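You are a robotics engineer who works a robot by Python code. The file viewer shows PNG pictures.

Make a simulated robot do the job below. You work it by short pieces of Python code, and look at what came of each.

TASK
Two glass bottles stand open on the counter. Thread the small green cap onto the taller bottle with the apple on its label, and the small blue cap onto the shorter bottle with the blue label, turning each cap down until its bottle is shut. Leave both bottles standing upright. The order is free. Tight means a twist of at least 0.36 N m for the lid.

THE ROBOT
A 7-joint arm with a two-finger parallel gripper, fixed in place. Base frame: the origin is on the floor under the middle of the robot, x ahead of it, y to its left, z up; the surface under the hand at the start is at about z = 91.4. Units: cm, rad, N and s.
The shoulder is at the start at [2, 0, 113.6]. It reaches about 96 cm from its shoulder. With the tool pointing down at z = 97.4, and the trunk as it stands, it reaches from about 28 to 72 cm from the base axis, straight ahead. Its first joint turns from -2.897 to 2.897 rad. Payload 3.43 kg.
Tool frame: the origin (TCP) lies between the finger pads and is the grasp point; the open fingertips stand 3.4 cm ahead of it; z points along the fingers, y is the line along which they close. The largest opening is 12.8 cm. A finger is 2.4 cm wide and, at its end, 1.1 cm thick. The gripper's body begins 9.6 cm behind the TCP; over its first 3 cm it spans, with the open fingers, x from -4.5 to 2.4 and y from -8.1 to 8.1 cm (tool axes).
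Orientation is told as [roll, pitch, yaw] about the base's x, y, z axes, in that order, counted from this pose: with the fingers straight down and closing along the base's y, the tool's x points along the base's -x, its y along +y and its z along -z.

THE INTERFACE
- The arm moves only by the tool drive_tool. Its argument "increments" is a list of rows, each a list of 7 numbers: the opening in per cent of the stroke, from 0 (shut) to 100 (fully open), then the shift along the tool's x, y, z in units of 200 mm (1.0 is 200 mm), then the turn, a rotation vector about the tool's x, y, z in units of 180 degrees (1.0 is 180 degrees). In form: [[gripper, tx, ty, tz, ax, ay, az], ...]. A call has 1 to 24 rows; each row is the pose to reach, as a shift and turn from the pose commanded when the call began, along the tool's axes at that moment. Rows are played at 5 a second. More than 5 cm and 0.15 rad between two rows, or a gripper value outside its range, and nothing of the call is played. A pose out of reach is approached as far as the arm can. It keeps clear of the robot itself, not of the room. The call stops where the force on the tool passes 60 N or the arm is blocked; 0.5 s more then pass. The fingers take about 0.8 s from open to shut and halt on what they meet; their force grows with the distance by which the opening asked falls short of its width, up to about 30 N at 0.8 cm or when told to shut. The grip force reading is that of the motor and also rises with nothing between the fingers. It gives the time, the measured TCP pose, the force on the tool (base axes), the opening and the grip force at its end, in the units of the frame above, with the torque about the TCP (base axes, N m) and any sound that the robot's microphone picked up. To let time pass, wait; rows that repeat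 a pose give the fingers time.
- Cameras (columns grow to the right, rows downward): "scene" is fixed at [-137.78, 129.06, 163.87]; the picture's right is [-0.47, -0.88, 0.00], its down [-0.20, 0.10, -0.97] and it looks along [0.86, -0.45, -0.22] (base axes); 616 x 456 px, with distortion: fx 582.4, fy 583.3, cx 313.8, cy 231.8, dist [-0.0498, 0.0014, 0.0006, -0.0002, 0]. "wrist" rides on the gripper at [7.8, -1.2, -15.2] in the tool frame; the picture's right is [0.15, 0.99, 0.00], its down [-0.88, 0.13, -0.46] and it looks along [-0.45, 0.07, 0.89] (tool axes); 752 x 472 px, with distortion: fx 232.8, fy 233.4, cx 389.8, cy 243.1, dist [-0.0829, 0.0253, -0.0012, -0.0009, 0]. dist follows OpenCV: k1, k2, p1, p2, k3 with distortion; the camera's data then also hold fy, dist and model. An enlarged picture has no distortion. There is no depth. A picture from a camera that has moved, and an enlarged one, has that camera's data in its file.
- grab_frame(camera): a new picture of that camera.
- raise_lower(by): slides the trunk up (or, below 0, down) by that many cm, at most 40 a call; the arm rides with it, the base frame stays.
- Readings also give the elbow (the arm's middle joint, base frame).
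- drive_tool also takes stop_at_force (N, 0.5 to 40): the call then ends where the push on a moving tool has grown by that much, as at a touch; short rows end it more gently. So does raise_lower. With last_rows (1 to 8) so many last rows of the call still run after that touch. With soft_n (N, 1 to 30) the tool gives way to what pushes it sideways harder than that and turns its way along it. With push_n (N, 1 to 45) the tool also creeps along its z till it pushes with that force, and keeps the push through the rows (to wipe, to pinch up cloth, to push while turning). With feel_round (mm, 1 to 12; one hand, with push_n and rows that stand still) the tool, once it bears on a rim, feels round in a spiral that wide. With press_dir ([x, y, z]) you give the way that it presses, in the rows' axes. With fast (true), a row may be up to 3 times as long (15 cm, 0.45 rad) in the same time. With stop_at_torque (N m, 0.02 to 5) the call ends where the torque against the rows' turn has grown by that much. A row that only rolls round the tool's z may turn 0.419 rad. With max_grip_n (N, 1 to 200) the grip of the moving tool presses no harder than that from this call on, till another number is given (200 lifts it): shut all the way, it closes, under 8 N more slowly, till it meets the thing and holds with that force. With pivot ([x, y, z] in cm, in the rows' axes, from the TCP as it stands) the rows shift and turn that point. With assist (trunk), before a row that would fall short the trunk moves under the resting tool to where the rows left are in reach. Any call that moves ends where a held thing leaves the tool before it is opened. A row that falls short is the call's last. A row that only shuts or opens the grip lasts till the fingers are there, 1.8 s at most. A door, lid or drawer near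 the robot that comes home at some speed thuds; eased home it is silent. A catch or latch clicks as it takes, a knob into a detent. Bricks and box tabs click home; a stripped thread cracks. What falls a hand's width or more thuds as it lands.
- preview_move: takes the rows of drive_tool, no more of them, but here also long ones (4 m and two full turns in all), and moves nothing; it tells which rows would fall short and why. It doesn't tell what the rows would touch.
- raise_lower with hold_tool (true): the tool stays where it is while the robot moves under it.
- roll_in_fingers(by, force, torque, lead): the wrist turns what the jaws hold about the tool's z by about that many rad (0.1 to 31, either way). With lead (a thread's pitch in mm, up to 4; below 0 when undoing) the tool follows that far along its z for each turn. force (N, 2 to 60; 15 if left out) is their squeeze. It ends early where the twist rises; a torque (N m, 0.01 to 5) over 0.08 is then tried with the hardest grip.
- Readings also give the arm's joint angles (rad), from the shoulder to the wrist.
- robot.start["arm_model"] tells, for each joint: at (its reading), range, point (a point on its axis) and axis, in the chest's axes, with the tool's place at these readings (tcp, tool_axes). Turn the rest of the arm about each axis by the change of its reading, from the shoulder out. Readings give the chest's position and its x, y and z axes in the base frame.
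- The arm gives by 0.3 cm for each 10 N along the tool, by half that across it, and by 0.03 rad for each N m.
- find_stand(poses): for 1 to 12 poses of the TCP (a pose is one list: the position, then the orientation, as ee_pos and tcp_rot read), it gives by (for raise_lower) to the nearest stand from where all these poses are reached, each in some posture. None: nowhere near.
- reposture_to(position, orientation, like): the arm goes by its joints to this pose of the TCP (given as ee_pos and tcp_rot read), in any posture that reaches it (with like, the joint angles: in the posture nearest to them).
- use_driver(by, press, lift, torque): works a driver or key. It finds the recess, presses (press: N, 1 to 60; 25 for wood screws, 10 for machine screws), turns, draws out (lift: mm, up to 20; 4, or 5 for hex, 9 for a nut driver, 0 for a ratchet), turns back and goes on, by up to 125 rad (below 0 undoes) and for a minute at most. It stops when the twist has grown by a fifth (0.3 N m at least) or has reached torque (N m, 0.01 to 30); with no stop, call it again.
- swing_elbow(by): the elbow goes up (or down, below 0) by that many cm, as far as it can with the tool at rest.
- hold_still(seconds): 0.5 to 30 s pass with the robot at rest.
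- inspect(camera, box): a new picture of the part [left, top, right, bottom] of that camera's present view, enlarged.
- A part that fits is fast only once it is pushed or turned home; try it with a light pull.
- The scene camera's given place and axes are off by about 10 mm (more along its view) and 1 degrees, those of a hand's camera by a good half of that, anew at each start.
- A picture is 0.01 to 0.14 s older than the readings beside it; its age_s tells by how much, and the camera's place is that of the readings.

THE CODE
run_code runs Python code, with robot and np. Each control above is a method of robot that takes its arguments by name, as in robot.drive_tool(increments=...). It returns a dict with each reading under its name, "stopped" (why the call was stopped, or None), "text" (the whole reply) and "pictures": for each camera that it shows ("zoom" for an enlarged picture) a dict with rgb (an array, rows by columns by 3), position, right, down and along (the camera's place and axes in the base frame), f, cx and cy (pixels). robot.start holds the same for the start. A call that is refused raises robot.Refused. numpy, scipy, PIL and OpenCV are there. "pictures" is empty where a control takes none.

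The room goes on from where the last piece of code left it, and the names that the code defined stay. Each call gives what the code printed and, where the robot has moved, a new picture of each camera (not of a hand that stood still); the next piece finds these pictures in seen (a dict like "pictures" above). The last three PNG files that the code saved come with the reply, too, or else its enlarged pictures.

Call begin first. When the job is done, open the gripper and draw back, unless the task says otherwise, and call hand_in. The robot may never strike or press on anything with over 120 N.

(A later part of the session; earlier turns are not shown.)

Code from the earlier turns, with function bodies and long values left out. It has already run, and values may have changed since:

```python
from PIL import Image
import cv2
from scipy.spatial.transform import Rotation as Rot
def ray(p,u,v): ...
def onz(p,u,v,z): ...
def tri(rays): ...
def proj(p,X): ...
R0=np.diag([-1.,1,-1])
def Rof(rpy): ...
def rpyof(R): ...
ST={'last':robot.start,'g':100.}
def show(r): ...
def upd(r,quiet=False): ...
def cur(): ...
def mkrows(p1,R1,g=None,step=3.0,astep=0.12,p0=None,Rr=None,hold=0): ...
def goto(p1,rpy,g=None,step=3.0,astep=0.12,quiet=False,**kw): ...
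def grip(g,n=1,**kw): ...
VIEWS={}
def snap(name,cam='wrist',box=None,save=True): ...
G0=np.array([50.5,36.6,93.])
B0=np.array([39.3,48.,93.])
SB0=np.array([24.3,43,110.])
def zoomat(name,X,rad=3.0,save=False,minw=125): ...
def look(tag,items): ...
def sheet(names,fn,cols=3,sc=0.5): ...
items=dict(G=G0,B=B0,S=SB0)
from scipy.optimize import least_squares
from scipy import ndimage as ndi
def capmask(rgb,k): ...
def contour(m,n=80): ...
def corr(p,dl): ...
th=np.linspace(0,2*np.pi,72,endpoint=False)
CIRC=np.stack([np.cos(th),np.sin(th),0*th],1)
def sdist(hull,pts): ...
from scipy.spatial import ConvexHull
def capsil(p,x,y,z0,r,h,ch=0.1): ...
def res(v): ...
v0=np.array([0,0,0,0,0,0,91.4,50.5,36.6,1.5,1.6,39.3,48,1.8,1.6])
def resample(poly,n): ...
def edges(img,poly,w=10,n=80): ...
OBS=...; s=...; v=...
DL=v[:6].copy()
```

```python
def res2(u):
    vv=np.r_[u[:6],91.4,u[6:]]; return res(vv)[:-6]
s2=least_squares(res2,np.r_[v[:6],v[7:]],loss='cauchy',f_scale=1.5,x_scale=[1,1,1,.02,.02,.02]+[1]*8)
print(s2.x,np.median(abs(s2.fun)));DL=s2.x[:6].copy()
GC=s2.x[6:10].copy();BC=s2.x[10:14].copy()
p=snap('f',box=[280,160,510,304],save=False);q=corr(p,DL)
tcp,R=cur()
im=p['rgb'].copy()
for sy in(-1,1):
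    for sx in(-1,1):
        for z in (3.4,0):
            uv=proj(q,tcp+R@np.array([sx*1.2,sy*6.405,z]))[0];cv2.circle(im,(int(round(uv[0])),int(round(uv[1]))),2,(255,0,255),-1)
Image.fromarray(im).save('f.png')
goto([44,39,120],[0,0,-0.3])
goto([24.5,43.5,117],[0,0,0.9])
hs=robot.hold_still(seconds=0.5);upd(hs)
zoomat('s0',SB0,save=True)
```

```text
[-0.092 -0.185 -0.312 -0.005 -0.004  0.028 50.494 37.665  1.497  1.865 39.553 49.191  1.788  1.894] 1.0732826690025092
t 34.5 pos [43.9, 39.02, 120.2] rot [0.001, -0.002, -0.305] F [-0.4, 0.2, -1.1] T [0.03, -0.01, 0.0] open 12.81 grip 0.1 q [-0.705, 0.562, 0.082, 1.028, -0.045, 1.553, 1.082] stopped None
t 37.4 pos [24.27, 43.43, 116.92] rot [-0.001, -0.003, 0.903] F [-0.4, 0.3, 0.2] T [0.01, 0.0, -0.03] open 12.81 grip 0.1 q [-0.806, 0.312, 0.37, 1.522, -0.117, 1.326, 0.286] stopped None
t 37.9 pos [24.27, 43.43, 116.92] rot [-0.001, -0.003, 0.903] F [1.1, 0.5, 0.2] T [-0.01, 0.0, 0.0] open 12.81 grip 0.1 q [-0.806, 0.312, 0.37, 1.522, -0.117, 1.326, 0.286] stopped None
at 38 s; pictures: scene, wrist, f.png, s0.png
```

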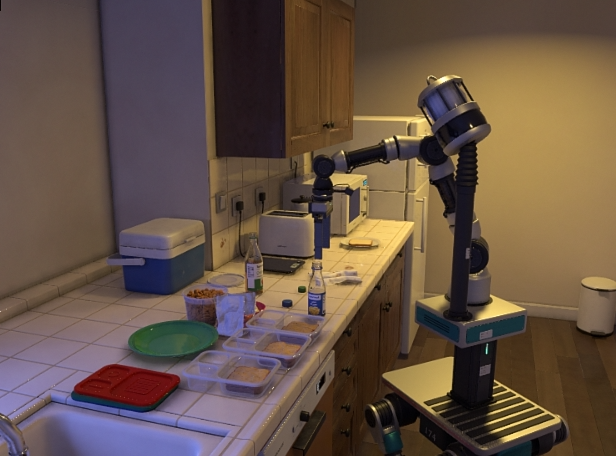

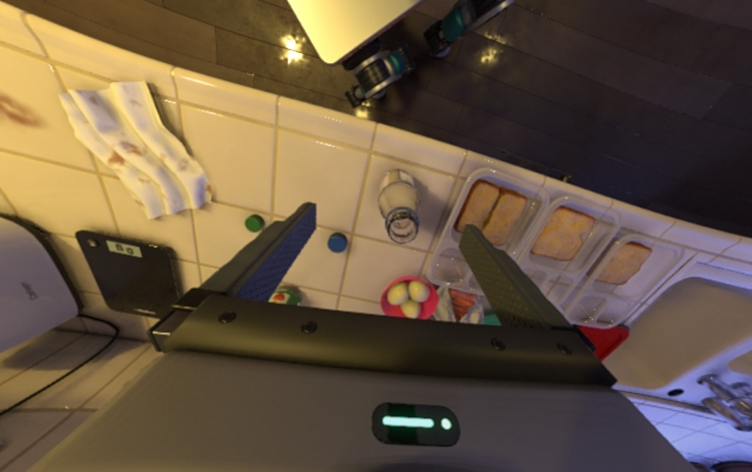

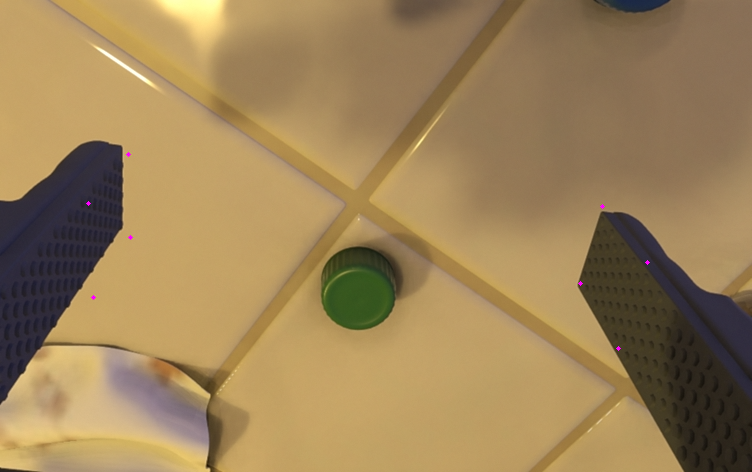

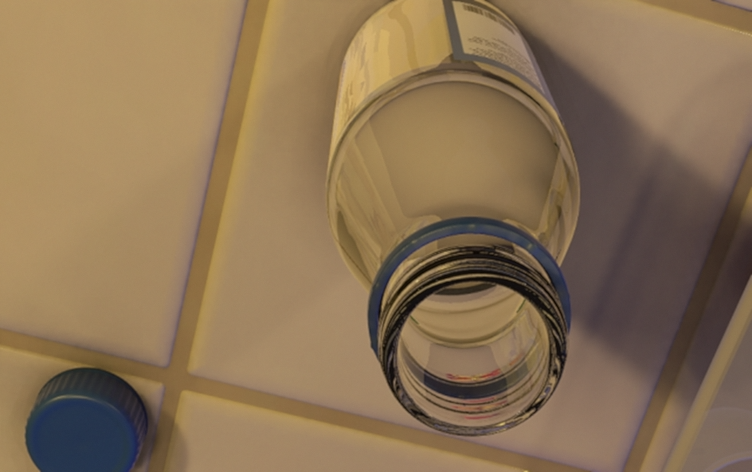

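```python
def settle(): return upd(robot.hold_still(seconds=0.5),quiet=True)
items=dict(G=np.r_[GC[:2],92.5],B=np.r_[BC[:2],92.5],S=np.array([24.2,44,109.5]))
look('d0',items)
for i,(xy,yaw) in enumerate([((24.3,44),-0.7),((24.3,44),-1.8),((24.3,44),2.4),((24.3,44),3.5)]):
    if i==2: goto([*xy,118],[0,0,0.3],quiet=True)
    goto([*xy,118],[0,0,yaw]);settle();look(f'd{i+1}',items)
sheet([f'd{i}_{k}' for i in range(5) for k in 'GBS'],'s.png')
```

```text
t 41.2 pos [24.63, 44.1, 118.03] rot [-0.003, -0.001, -0.702] F [1.2, 0.0, -0.4] T [-0.03, -0.02, 0.03] open 12.81 grip 0.1 q [-0.99, 0.319, 0.141, 1.459, -0.045, 1.368, 1.836] stopped None
t 44.2 pos [24.27, 44.04, 117.94] rot [-0.002, 0.003, -1.799] F [-0.3, -0.2, -0.3] T [0.0, -0.02, 0.0] open 12.81 grip 0.1 q [-1.108, 0.305, -0.009, 1.475, 0.005, 1.358, 2.899] stopped None
t 53.0 pos [24.21, 43.88, 118.33] rot [0.002, 0.003, 2.404] F [-0.9, 1.2, 0.0] T [0.0, -0.03, 0.0] open 12.81 grip 0.1 q [-0.63, 0.356, 0.634, 1.468, -0.215, 1.388, -1.131] stopped None
d3_G out [316.144 -17.847]
t 55.9 pos [24.31, 44.08, 117.82] rot [0.004, 0.002, -2.786] F [-0.2, -0.2, 0.2] T [0.0, 0.05, 0.01] open 12.81 grip 0.2 q [-0.492, 0.407, 0.836, 1.471, -0.307, 1.398, -2.155] stopped None
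d4_G out [517.717  34.761]
at 56 s; pictures: scene, wrist, s.png
```

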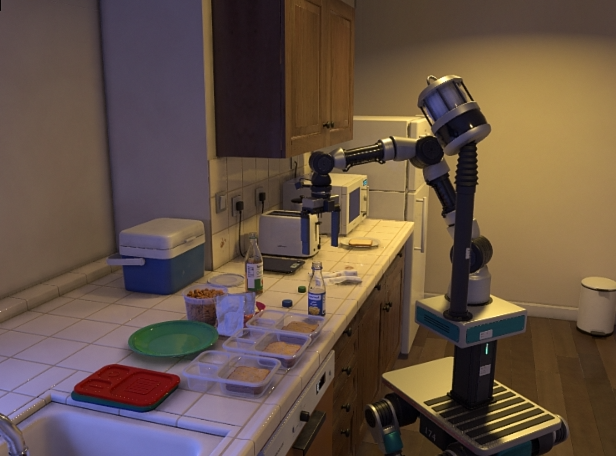

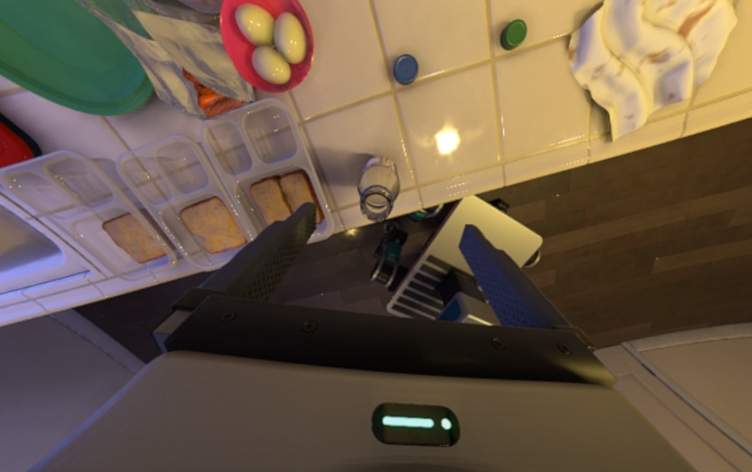

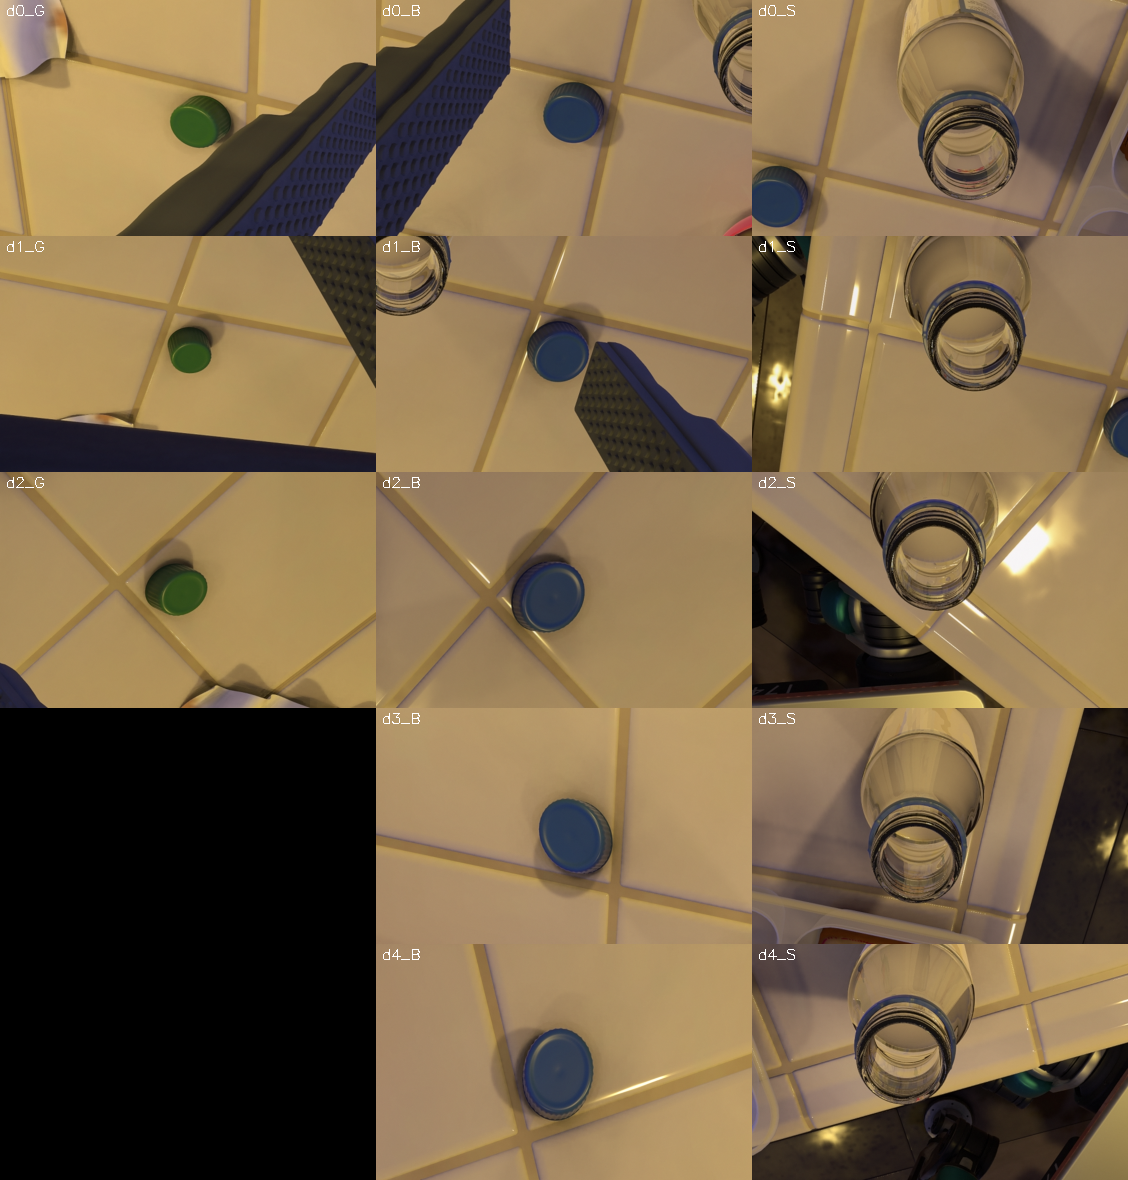

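```python
names=[(n,n[-1]) for n in VIEWS if n[0] in 'cd' and n[-2:] in('_G','_B')]+[('v1a','G'),('v1a','B')]
u=s2.x.copy()
for it,w in enumerate([20,12,8,5]):
    OBS=[]
    for n,k in names:
        p=corr(VIEWS[n],u[:6]); x,y,r,h=u[6:10] if k=='G' else u[10:14]
        img=cv2.GaussianBlur(np.sqrt(VIEWS[n]['rgb'][...,0].astype(np.float32)),(0,0),1.0)
        OBS.append((n,k,edges(img,capsil(p,x,y,91.4,r,h),w)))
    s2=least_squares(res2,u,loss='cauchy',f_scale=1.5,x_scale=[1,1,1,.02,.02,.02]+[1]*8);u=s2.x
    print(u.round(4).tolist(),np.median(abs(s2.fun)))
for i,(n,k,c) in enumerate(OBS): print(n,k,np.sqrt(np.mean(s2.fun[i*80:i*80+80]**2)).round(2),end='; ')
DL=u[:6].copy();GC=u[6:10].copy();BC=u[10:14].copy()
sheet(['d0_S','d1_S','d2_S','d3_S'],'s.png',cols=2,sc=1)
```

```text
[-0.155, 0.1962, -0.3401, 0.0029, 0.0064, 0.0021, 50.5627, 37.9496, 1.5045, 1.877, 39.2713, 49.2025, 1.8026, 1.8656] 1.515444491370829
[-0.1592, 0.2013, -0.3556, 0.0028, 0.0066, 0.0018, 50.5678, 37.9514, 1.5037, 1.881, 39.2686, 49.2053, 1.8017, 1.8779] 1.503103868177333
[-0.1554, 0.1984, -0.3495, 0.0029, 0.0065, 0.0019, 50.5666, 37.9515, 1.5056, 1.8717, 39.268, 49.2054, 1.8026, 1.8719] 1.4660480939638205
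[-0.1499, 0.2038, -0.3502, 0.003, 0.0065, 0.0014, 50.5669, 37.9594, 1.5075, 1.8645, 39.265, 49.2094, 1.8029, 1.8674] 1.4413828018864088
c0_G G 2.61; c0_B B 2.71; c1_G G 1.15; c1_B B 1.71; c2_G G 1.53; c2_B B 1.92; c3_G G 1.56; c3_B B 0.79; c4_G G 1.74; c4_B B 1.07; c5_G G 1.82; c5_B B 2.22; c6_G G 1.89; c6_B B 1.71; c7_G G 3.99; c7_B B 3.84; d0_G G 3.84; d0_B B 3.86; d1_G G 2.58; d1_B B 2.4; d2_G G 1.9; d2_B B 1.66; d3_B B 2.76; d4_B B 1.83; v1a G 1.54; v1a B 1.55;
at 56 s; pictures: s.png
```

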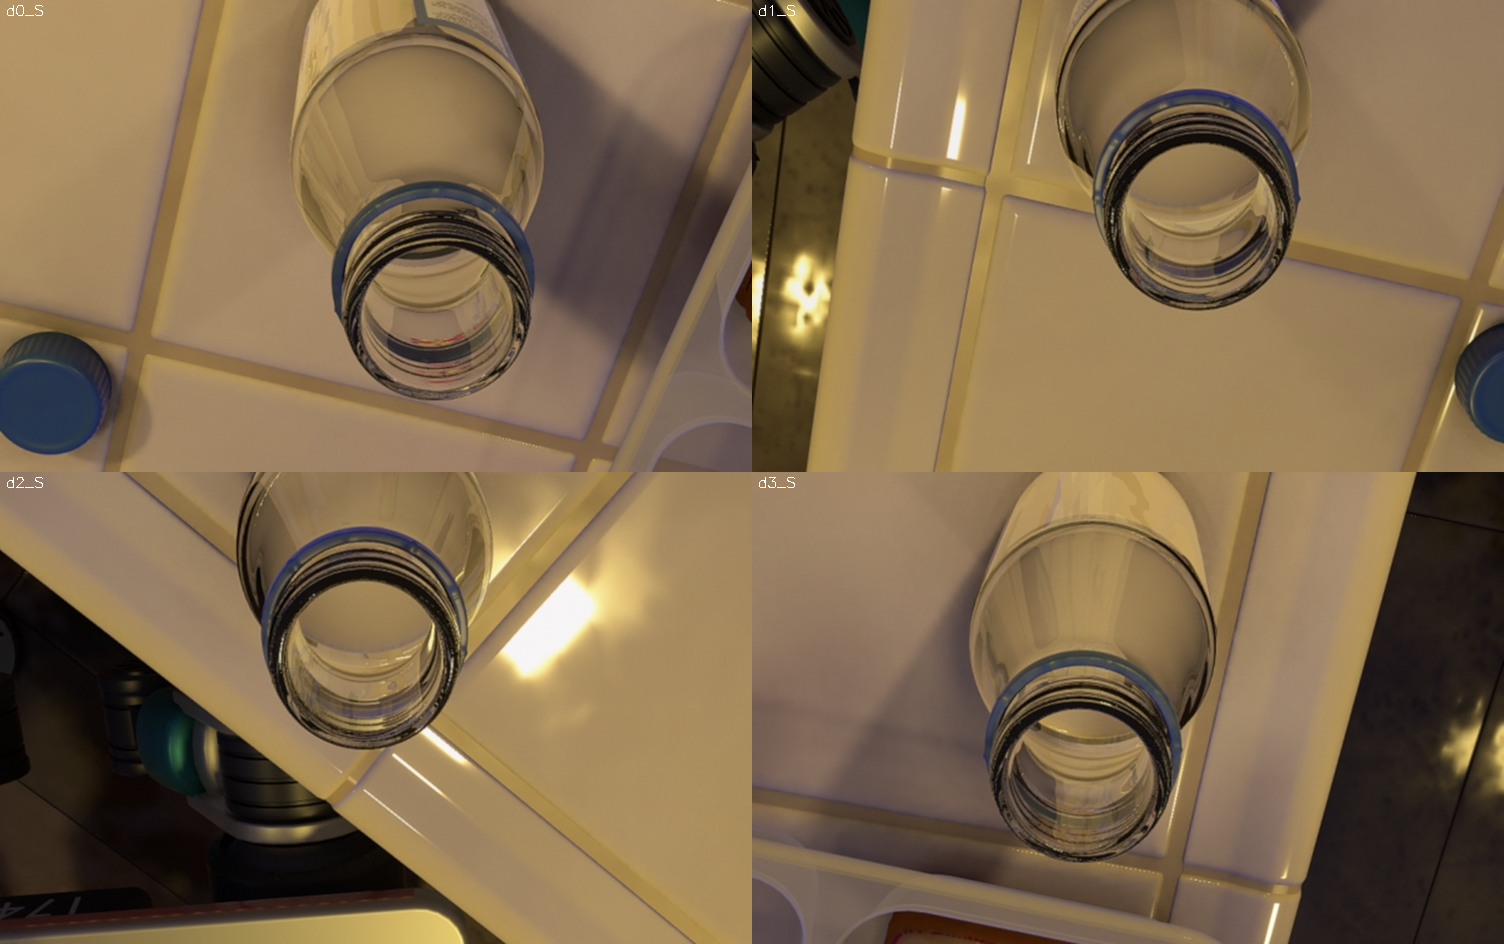

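```python
pts={'d0_S':(437,319),'d1_S':(447,220),'d2_S':(365,186),'d3_S':(328,307)}
X,e=tri([ray(corr(VIEWS[n],DL),*uv) for n,uv in pts.items()]);print(X,e)
def overlay(n,circles,crop=None,sc=1):
    p=corr(VIEWS[n],DL);im=cv2.resize(VIEWS[n]['rgb'],None,fx=sc,fy=sc,interpolation=cv2.INTER_CUBIC)
    for c,r in circles:
        uv=(proj(p,CIRC*r+np.array(c))+0.5)*sc-0.5
        for a in uv[::2]: cv2.circle(im,(int(round(a[0])),int(round(a[1]))),1,(255,0,255),-1)
    if crop:
        cx,cy=((proj(p,circles[0][0])[0]+.5)*sc).astype(int)
        im=np.ascontiguousarray(im[max(0,cy-crop):cy+crop,max(0,cx-crop):cx+crop])
    VIEWS['o'+n]={'rgb':im};return 'o'+n
nm=[overlay(n,[(X,1.35),(X,1.58),(X-[0,0,2.0],1.85)],crop=240,sc=1.6) for n in ['d0_S','d1_S','d2_S','d3_S','d4_S','c2_S']]
sheet(nm,'s.png',cols=3,sc=1)
r=robot.inspect(camera='scene',box=[275,250,365,320]);Image.fromarray(r['pictures']['zoom']['rgb']).save('b.png')
```

```text
[ 24.031  45.338 110.816] [0.18502583618336613, 0.16286165893697996, 0.040251321885278316, 0.08962506727916927]
at 56 s; pictures: s.png, b.png
```

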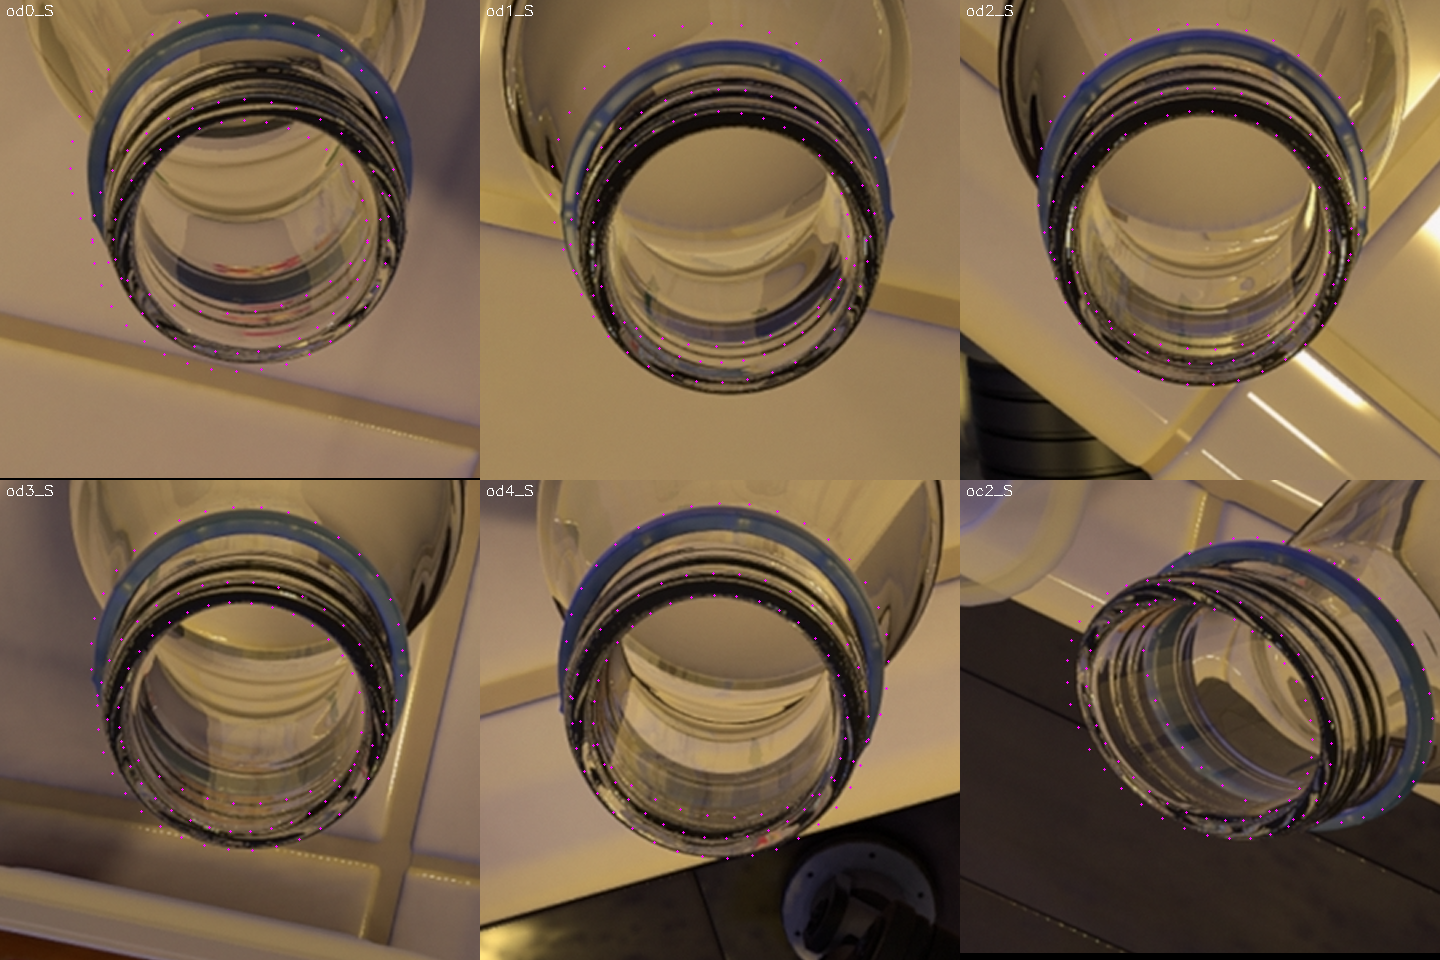

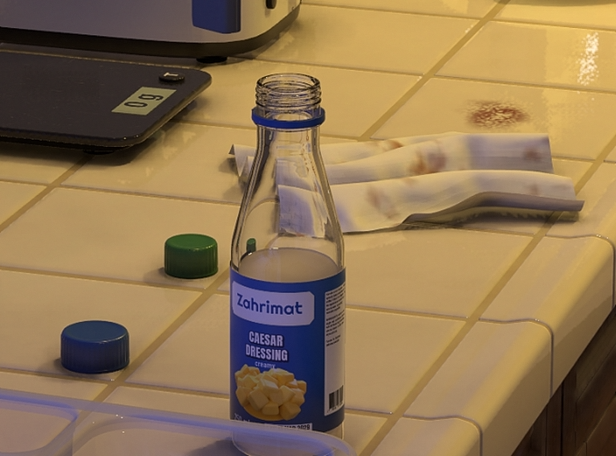

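```python
SM=X.copy()
def fine(p1,rpy,tol=0.06,atol=0.004,n=4,**kw):
    R1=Rof(rpy)
    for i in range(n):
        p,R=cur()
        if np.linalg.norm(p-p1)<tol and Rot.from_matrix(R.T@R1).magnitude()<atol: break
        goto(p1,rpy,quiet=True,**kw)
    show(ST['last'])
goto([39.27,49.2,119],[0,0,2.3],quiet=True)
goto([39.27,49.2,119],[0,0,1.1],g=50)
goto([39.27,49.2,99],[0,0,1.1],step=2)
fine(np.array([39.27,49.2,98.5]),[0,0,1.1]);settle()
def fitcap(n,k,init,z0=91.4,free=(0,1),draw=True,ws=(20,10,6)):
    p=corr(VIEWS[n],DL);u=np.array([init[0],init[1],z0,init[2],init[3]],float)
    img=cv2.GaussianBlur(np.sqrt(VIEWS[n]['rgb'][...,0].astype(np.float32)),(0,0),1.0)
    free=list(free)
    for w in ws:
        c=edges(img,capsil(p,*u),w)
        def f(a):
            uu=u.copy();uu[free]=a;return sdist(capsil(p,*uu),c)
        s=least_squares(f,u[free],loss='cauchy',f_scale=1.5);u[free]=s.x
    if draw:
        im=VIEWS[n]['rgb'].copy();cv2.polylines(im,[capsil(p,*u).round().astype(np.int32)],True,(255,0,255),1)
        Image.fromarray(im).save('fit.png')
    return u,np.median(abs(s.fun))
zoomat('b0',np.r_[BC[:2],92.4])
print(fitcap('b0','B',BC))
```

```text
t 61.6 pos [39.26, 49.15, 119.09] rot [-0.003, 0.003, 1.101] F [0.0, -1.2, 0.1] T [0.02, -0.02, 0.0] open 6.42 grip 0.1 q [-0.806, 0.764, 0.302, 0.73, -0.211, 1.67, -0.094] stopped None
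t 64.3 pos [39.5, 49.16, 98.95] rot [-0.003, 0.003, 1.101] F [0.3, 0.9, -0.4] T [0.0, 0.01, -0.02] open 6.42 grip 0.2 q [-0.768, 0.834, 0.279, 1.189, -0.229, 1.15, -0.049] stopped None
t 67.0 pos [39.38, 49.23, 98.65] rot [0.004, 0.004, 1.102] F [1.2, -0.2, -0.7] T [-0.01, 0.01, 0.01] open 6.42 grip 0.0 q [-0.763, 0.836, 0.281, 1.199, -0.225, 1.14, -0.051] stopped None
(array([39.261, 49.339, 91.4  ,  1.803,  1.867]), np.float64(0.5660838724517134))
at 67 s; pictures: scene, wrist, fit.png
```

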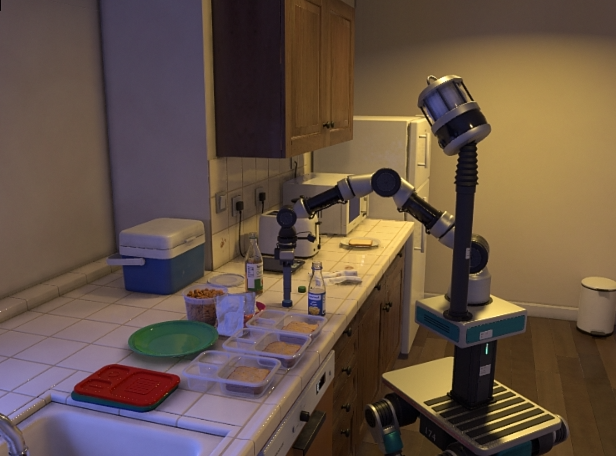

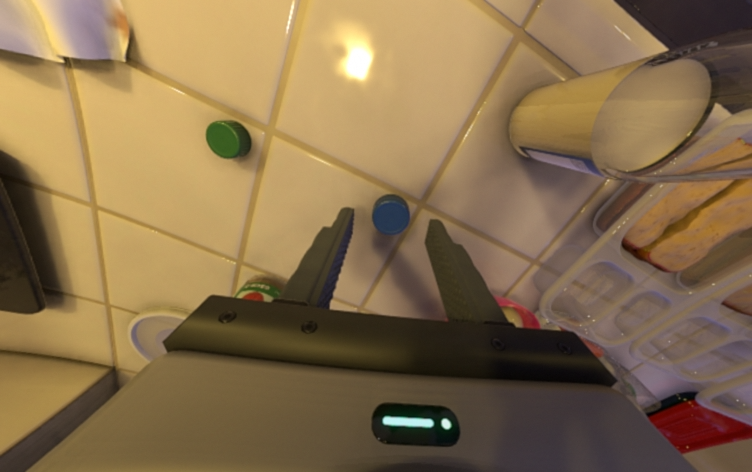

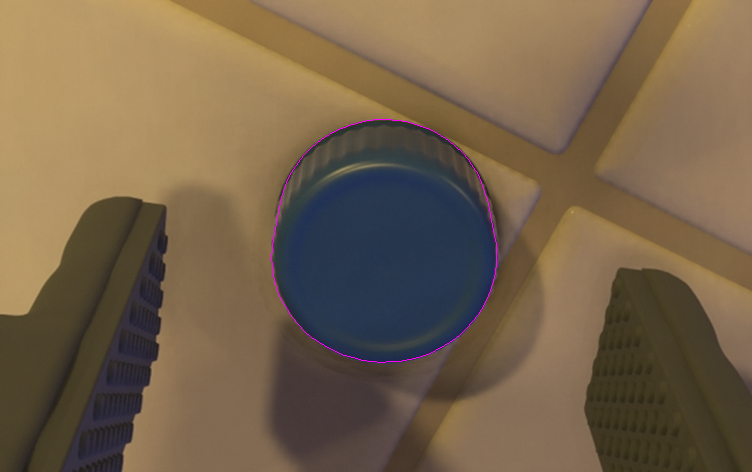

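```python
# nominal camera in the tool frame
Ps=[];Cs=[]
for n,p in VIEWS.items():
    if n[0] in 'd' and 'tcp' in p:
        Ps.append(p['R'].T@(p['position']-p['tcp']));Cs.append(p['R'].T@np.stack([p['right'],p['down'],p['along']],1))
print(np.mean(Ps,0),np.std(Ps,0));print(np.mean(Cs,0),np.std(Cs,0).max())
CP=np.mean(Ps,0);CC=np.mean(Cs,0)
def toolcam(p):
    # camera in a frame that is the tool turned upright: x=-tool x, y=tool y, z=-tool z, origin TCP
    q=dict(p);q['position']=R0@CP;q['right'],q['down'],q['along']=(R0@CC).T;return q
# dead-reckoned commanded pose, blended with readings
CMD={}
def cmd_reset():
    CMD['p'],CMD['R']=cur();CMD['n']=1
def cmd_update(row,blend=True):
    CMD['p']=CMD['p']+CMD['R']@np.array(row[1:4])*20
    CMD['R']=CMD['R']@Rot.from_rotvec(np.array(row[4:7])*np.pi).as_matrix()
    if blend:
        p,R=cur();CMD['n']=min(CMD['n']+1,6);k=1/CMD['n']
        CMD['p']=CMD['p']+k*(p-CMD['p'])
        CMD['R']=CMD['R']@Rot.from_rotvec(k*Rot.from_matrix(CMD['R'].T@R).as_rotvec()).as_matrix()
def go(p1,rpy,g=None,step=3.0,astep=0.12,quiet=False,blend=True,hold=1,**kw):
    R1=Rof(rpy) if np.ndim(rpy)==1 else rpy
    if g is not None: ST['g']=g
    for it in range(8):
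        rows=mkrows(p1,R1,None,step,astep,p0=CMD['p'],Rr=CMD['R'],hold=hold)
        last=len(rows)<=24;rows=rows[:24]
        r=upd(robot.drive_tool(increments=rows,**kw),quiet=True)
        if r['stopped']: cmd_reset();print(r['text']);break
        cmd_update(rows[-1],blend and last)
        if last: break
    if not quiet: show(r);print('   cmd',CMD['p'],rpyof(CMD['R']).round(4))
    return r
cmd_reset()
for z in (98,97.5,97,96.5,96):
    go([39.27,49.25,z],[0,0,1.1])
    zoomat('b0',np.r_[BC[:2],92.4])
    VIEWS['b0t']=toolcam(VIEWS['b0'])
    print('   cap in tool',fitcap('b0t','B',[0,0,BC[2],BC[3]],z0=91.4-CMD['p'][2],free=(0,1,2)))
r=go([39.27,49.25,94.2],[0,0,1.1],step=0.15,stop_at_force=3)
```

```text
[  7.758  -1.16  -15.1  ] [0.106 0.073 0.106]
[[ 0.146 -0.881 -0.451]
 [ 0.989  0.13   0.067]
 [-0.    -0.456  0.89 ]] 0.0013763266671866484
t 68.0 pos [39.37, 49.18, 97.87] rot [0.004, 0.001, 1.103] F [0.2, 0.4, 0.6] T [-0.01, 0.02, 0.03] open 6.42 grip 0.1 q [-0.763, 0.843, 0.279, 1.203, -0.227, 1.127, -0.051] stopped None
   cmd [39.32  49.215 97.935] [0.002 0.001 1.101]
   cap in tool (array([ 0.069,  0.1  , -6.529,  1.803,  1.867]), np.float64(0.5109593989079144))
t 68.6 pos [39.29, 49.15, 97.57] rot [0.003, 0.003, 1.102] F [-0.4, 0.7, 0.2] T [0.02, 0.03, -0.01] open 6.42 grip 0.1 q [-0.764, 0.845, 0.279, 1.213, -0.229, 1.117, -0.049] stopped None
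   cmd [39.277 49.217 97.523] [0.001 0.001 1.101]
   cap in tool (array([ 0.195,  0.   , -6.139,  1.803,  1.867]), np.float64(0.5073726163425221))
t 69.5 pos [39.12, 49.36, 97.06] rot [0.005, 0.001, 1.101] F [-0.3, -0.9, -0.3] T [0.0, 0.0, 0.0] open 6.42 grip 0.0 q [-0.766, 0.853, 0.278, 1.215, -0.23, 1.107, -0.045] stopped None
   cmd [39.233 49.278 97.015] [0.001 0.    1.1  ]
   cap in tool (array([ 0.085, -0.079, -5.573,  1.803,  1.867]), np.float64(0.6266263125801288))
t 70.2 pos [39.26, 49.19, 96.32] rot [-0.005, 0.001, 1.093] F [0.0, -0.3, 0.1] T [0.01, -0.01, 0.02] open 6.42 grip 0.1 q [-0.771, 0.857, 0.271, 1.223, -0.236, 1.093, -0.031] stopped None
   cmd [39.268 49.238 96.464] [-0.001  0.     1.099]
   cap in tool (array([ 0.166,  0.075, -5.01 ,  1.803,  1.867]), np.float64(0.5608902837524532))
t 70.9 pos [39.29, 49.2, 96.14] rot [-0.005, 0.003, 1.093] F [-0.3, 0.9, -0.4] T [0.0, -0.01, -0.01] open 6.42 grip 0.0 q [-0.773, 0.866, 0.269, 1.218, -0.237, 1.089, -0.031] stopped None
   cmd [39.273 49.242 96.023] [-0.001  0.001  1.099]
   cap in tool (array([ 0.05 ,  0.06 , -4.644,  1.803,  1.867]), np.float64(0.6555200635720269))
time: 73.8
ee_pos: [39.32, 49.28, 94.84]
tcp_rot: [-0.004, 0.002, 1.101]
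ft_force: [-0.1, 0.9, 0.8]
torque: [-0.01, 0.03, 0.0]
opening: 6.42
grip_force: 0.1
joint angles: [-0.771, 0.88, 0.269, 1.23, -0.241, 1.063, -0.037]
elbow: [22.69, 21.77, 133.76]
joints allow a turn about the tool's z of: [3.665, -3.316]
trunk travel left (down, up): [-20.0, 12.4]
chest position: [0.06, -0.03, 113.55]
chest axes: [[1.0, 0.0, 0.0], [0.0, 1.0, 0.0], [0.0, 0.0, 1.0]]
stopped in row 12: the force on the tool changed by as much as was asked; the commanded pose now lies on the row's line, as far along as the tool got
t 73.8 pos [39.32, 49.28, 94.84] rot [-0.004, 0.002, 1.101] F [-0.1, 0.9, 0.8] T [-0.01, 0.03, 0.0] open 6.42 grip 0.1 q [-0.771, 0.88, 0.269, 1.23, -0.241, 1.063, -0.037] stopped stopped in row 12: the force on the tool changed by as much as was asked; the commanded pose now lies on the row's line, as far along as the tool got
   cmd [39.32 49.28 94.84] [-0.004  0.002  1.101]
at 74 s; pictures: scene, wrist, fit.png
```

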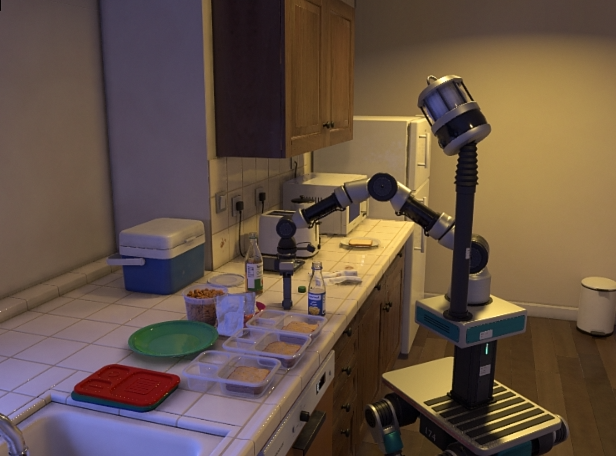

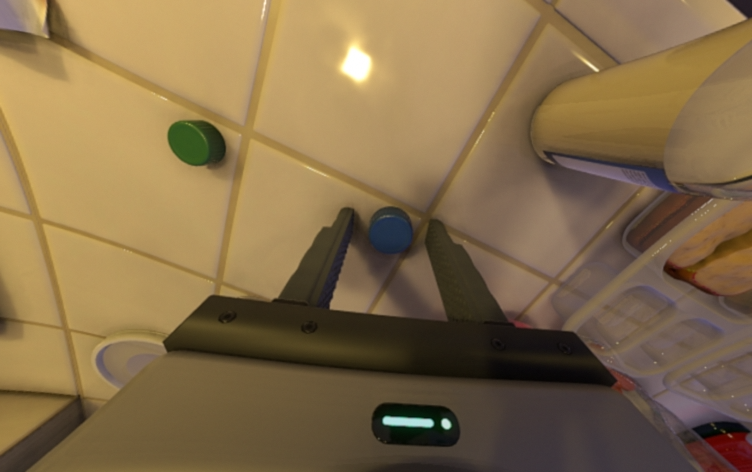

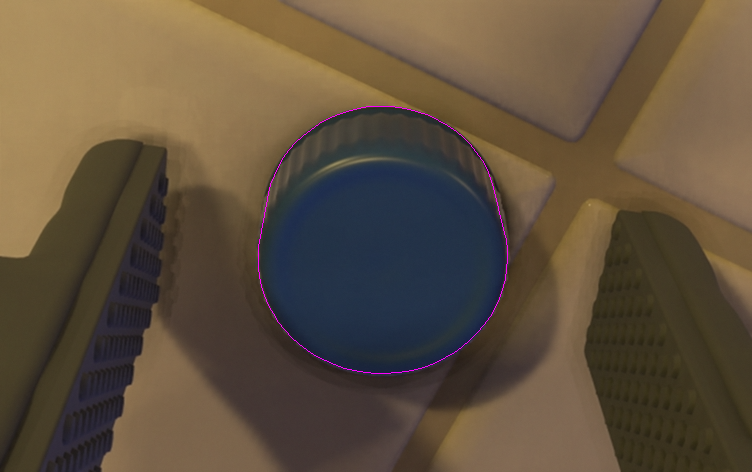

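```python
CP=np.array([7.78,-1.18,-15.15])
CMD['R']=Rof([0,0,1.1]);CMD['p']=np.array([39.28,49.25,94.82]);CMD['n']=3
def capintool(k,C,zguess,xy=(0,0),free=(0,1,2)):
    p,R=cur()
    zoomat('b0',p+R@R0@np.array([xy[0],xy[1],zguess+1.0]))
    VIEWS['b0t']=toolcam(VIEWS['b0'])
    u,e=fitcap('b0t',k,[xy[0],xy[1],C[2],C[3]],z0=zguess,free=free)
    print('   cap in tool',u,round(e,2));return u
go([39.28,49.27,95.15],[0,0,1.1])
for i in range(2):
    u=capintool('B',BC,-3.75)
    if np.hypot(u[0],u[1])<0.05: break
    d=Rot.from_euler('z',1.1).apply([u[0],u[1],0])
    go(CMD['p']+d,[0,0,1.1],blend=False)
u=capintool('B',BC,-3.75)
```

```text
t 74.3 pos [39.19, 49.28, 95.13] rot [-0.005, 0.002, 1.101] F [0.4, -0.3, 0.1] T [0.03, 0.0, 0.02] open 6.42 grip 0.1 q [-0.773, 0.874, 0.269, 1.229, -0.241, 1.068, -0.037] stopped None
   cmd [39.258 49.273 95.145] [-0.001  0.001  1.1  ]
   cap in tool [ 0.104  0.044 -3.675  1.803  1.867] 0.77
t 74.9 pos [39.32, 49.29, 95.02] rot [-0.005, 0.003, 1.101] F [-0.7, 0.3, 0.4] T [-0.01, 0.0, -0.03] open 6.42 grip 0.1 q [-0.773, 0.88, 0.267, 1.223, -0.241, 1.07, -0.037] stopped None
   cmd [39.265 49.385 95.145] [0.  0.  1.1]
   cap in tool [ 0.016  0.034 -3.591  1.803  1.867] 0.7
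   cap in tool [ 0.017  0.034 -3.593  1.803  1.867] 0.7
at 75 s; pictures: scene, wrist, fit.png
```

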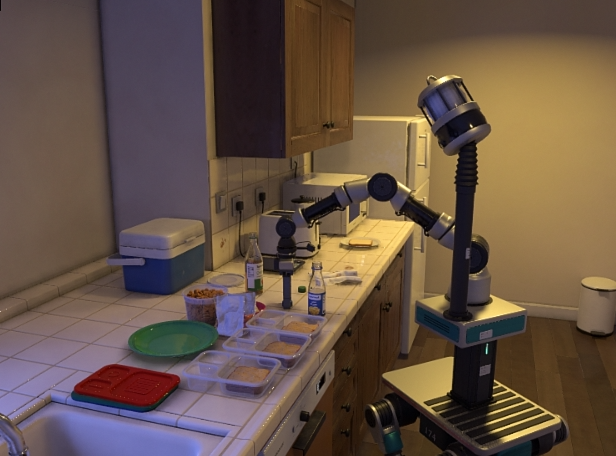

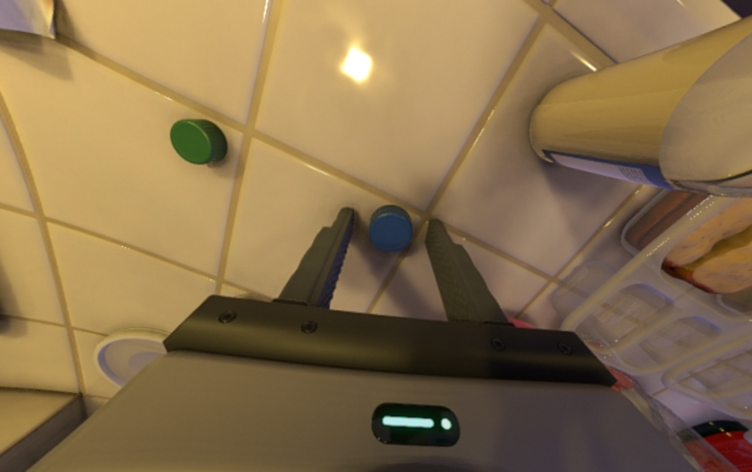

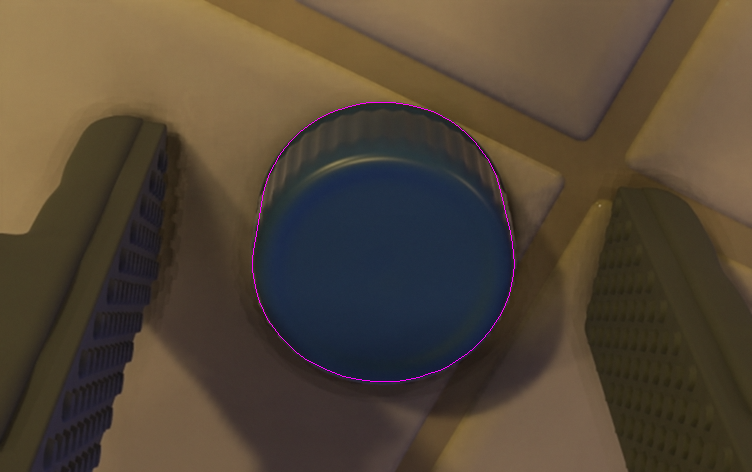

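```python
grip(33)
grip(0,n=2)
go(CMD['p']+[0,0,4],[0,0,1.1],step=1.5)
u=capintool('B',BC,-3.6)
```

```text
t 75.4 pos [39.28, 49.32, 95.03] rot [0.003, 0.003, 1.102] F [-0.1, -0.3, -0.6] T [0.0, 0.01, 0.0] open 4.21 grip 0.1 q [-0.768, 0.881, 0.272, 1.222, -0.236, 1.073, -0.044] stopped None
t 76.2 pos [39.3, 49.31, 95.02] rot [0.003, 0.003, 1.102] F [-1.0, 0.1, -0.2] T [-0.01, -0.02, 0.02] open 3.64 grip 30.1 q [-0.768, 0.881, 0.272, 1.222, -0.234, 1.073, -0.044] stopped None
t 77.3 pos [39.18, 49.24, 99.03] rot [0.003, 0.001, 1.102] F [-0.8, 0.2, 0.5] T [-0.01, -0.03, 0.01] open 3.64 grip 30.4 q [-0.766, 0.829, 0.281, 1.196, -0.223, 1.148, -0.051] stopped None
   cmd [39.248 49.356 99.122] [0.001 0.    1.1  ]
   cap in tool [-0.03   0.051 -3.457  1.803  1.867] 0.85
at 77 s; pictures: scene, wrist, fit.png
```

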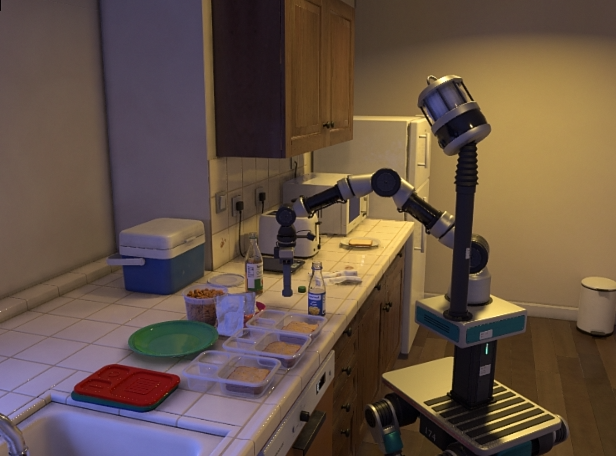

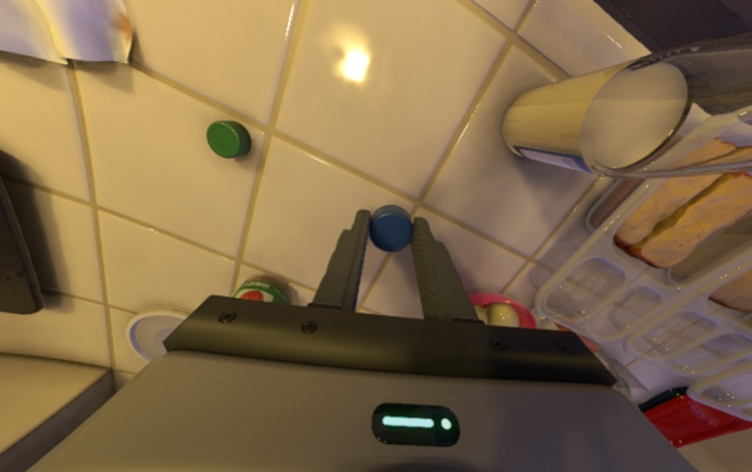

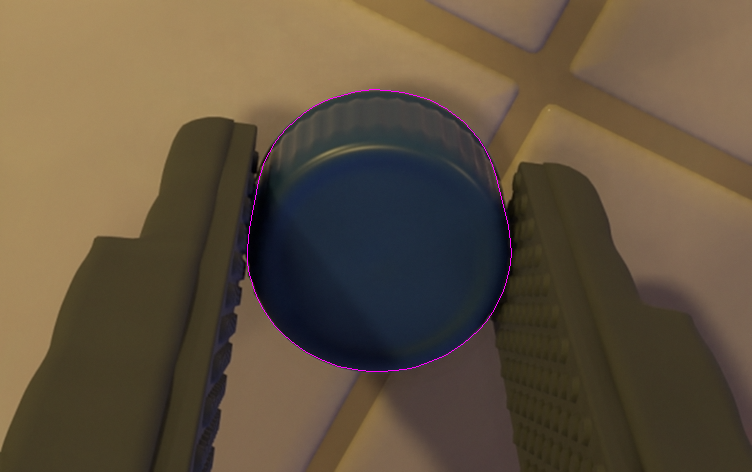

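```python
go([39.27,49.3,119],[0,0,1.1],quiet=True)
go([30,46.5,119],[0,0,2.6],quiet=True)
go([24.05,45.33,119],[0,0,4.1])
go([24.05,45.33,117.5],[0,0,4.1])
go([24.05,45.33,116.0],[0,0,4.1]);settle()
zoomat('h0',SM,save=False)
def tool_overlay(n,circles,sc=2,crop=330):
    VIEWS[n+'t']=toolcam(VIEWS[n]);return overlay(n+'t',circles,crop=crop,sc=sc)
dz=SM[2]-CMD['p'][2]
o=tool_overlay('h0',[((0,0,dz),1.58),((0,0,dz-2.0),1.85)])
Image.fromarray(VIEWS[o]['rgb']).save('a.png')
snap('b',cam='scene',box=[267,232,370,308]);
```

```text
t 85.6 pos [24.2, 45.39, 119.09] rot [-0.001, 0.0, -2.185] F [0.5, 0.0, -0.6] T [0.0, 0.03, -0.01] open 3.62 grip 29.7 q [-0.469, 0.478, 0.949, 1.395, -0.386, 1.463, -2.691] stopped None
   cmd [ 24.075  45.34  119.015] [-0.     0.    -2.183]
t 86.3 pos [24.08, 45.32, 117.45] rot [-0.001, 0.0, -2.185] F [0.2, 0.2, -0.3] T [0.02, 0.02, 0.01] open 3.62 grip 30.2 q [-0.463, 0.482, 0.948, 1.44, -0.389, 1.419, -2.683] stopped None
   cmd [ 24.055  45.328 117.492] [-0.     0.    -2.183]
t 87.0 pos [23.96, 45.45, 115.85] rot [-0.001, 0.0, -2.187] F [1.2, 0.4, -0.2] T [-0.01, -0.04, -0.01] open 3.62 grip 29.8 q [-0.464, 0.492, 0.942, 1.471, -0.4, 1.381, -2.672] stopped None
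   cmd [ 24.035  45.35  115.975] [-0.     0.    -2.184]
at 88 s; pictures: scene, wrist, a.png, b.png
```

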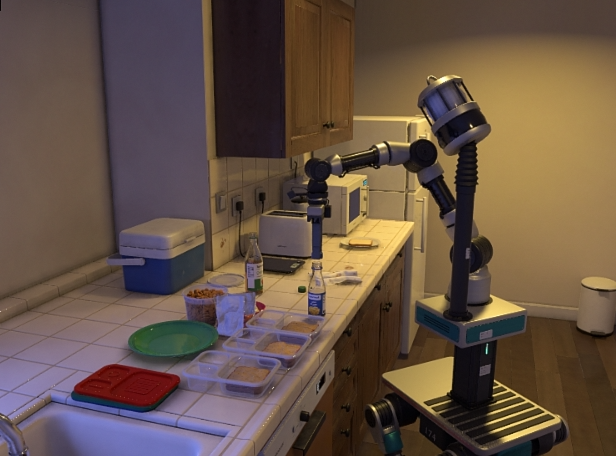

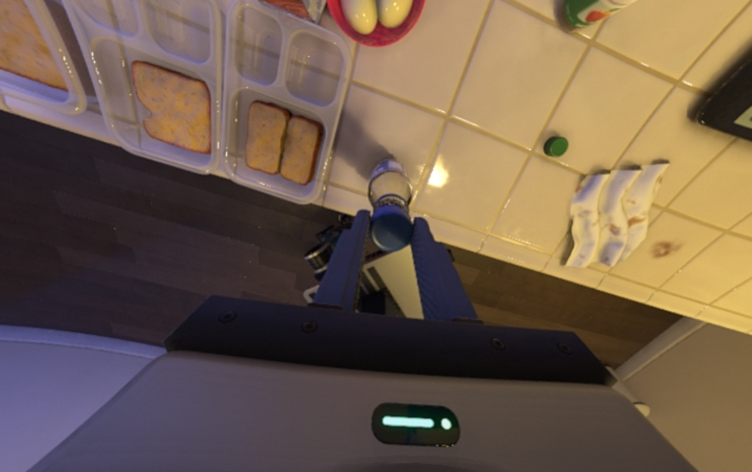

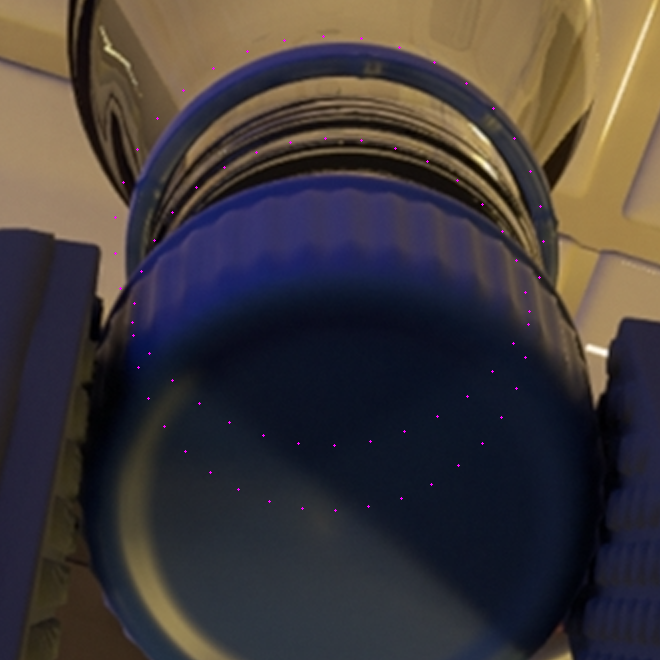

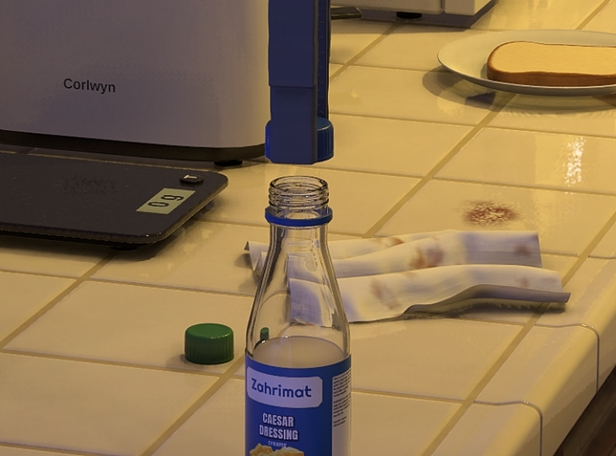

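```python
d=Rot.from_euler('z',4.1).apply([0.03,0.05,0])
T=CMD['p']+d
go([T[0],T[1],114.8],[0,0,4.1],step=0.5,blend=False)
zoomat('h0',SM,save=False)
dz=SM[2]-CMD['p'][2]
o=tool_overlay('h0',[((0,0.05,dz),1.58),((0,0.05,dz-2.0),1.85)])
Image.fromarray(VIEWS[o]['rgb']).save('a.png')
snap('b',cam='scene',box=[267,232,370,308]);
```

```text
t 88.7 pos [24.16, 45.44, 114.97] rot [-0.001, 0.0, -2.187] F [0.8, -0.7, -0.2] T [-0.01, 0.04, 0.02] open 3.62 grip 29.4 q [-0.461, 0.497, 0.939, 1.496, -0.405, 1.354, -2.669] stopped None
   cmd [ 24.059  45.297 114.8  ] [ 0.     0.    -2.183]
at 89 s; pictures: scene, wrist, a.png, b.png
```

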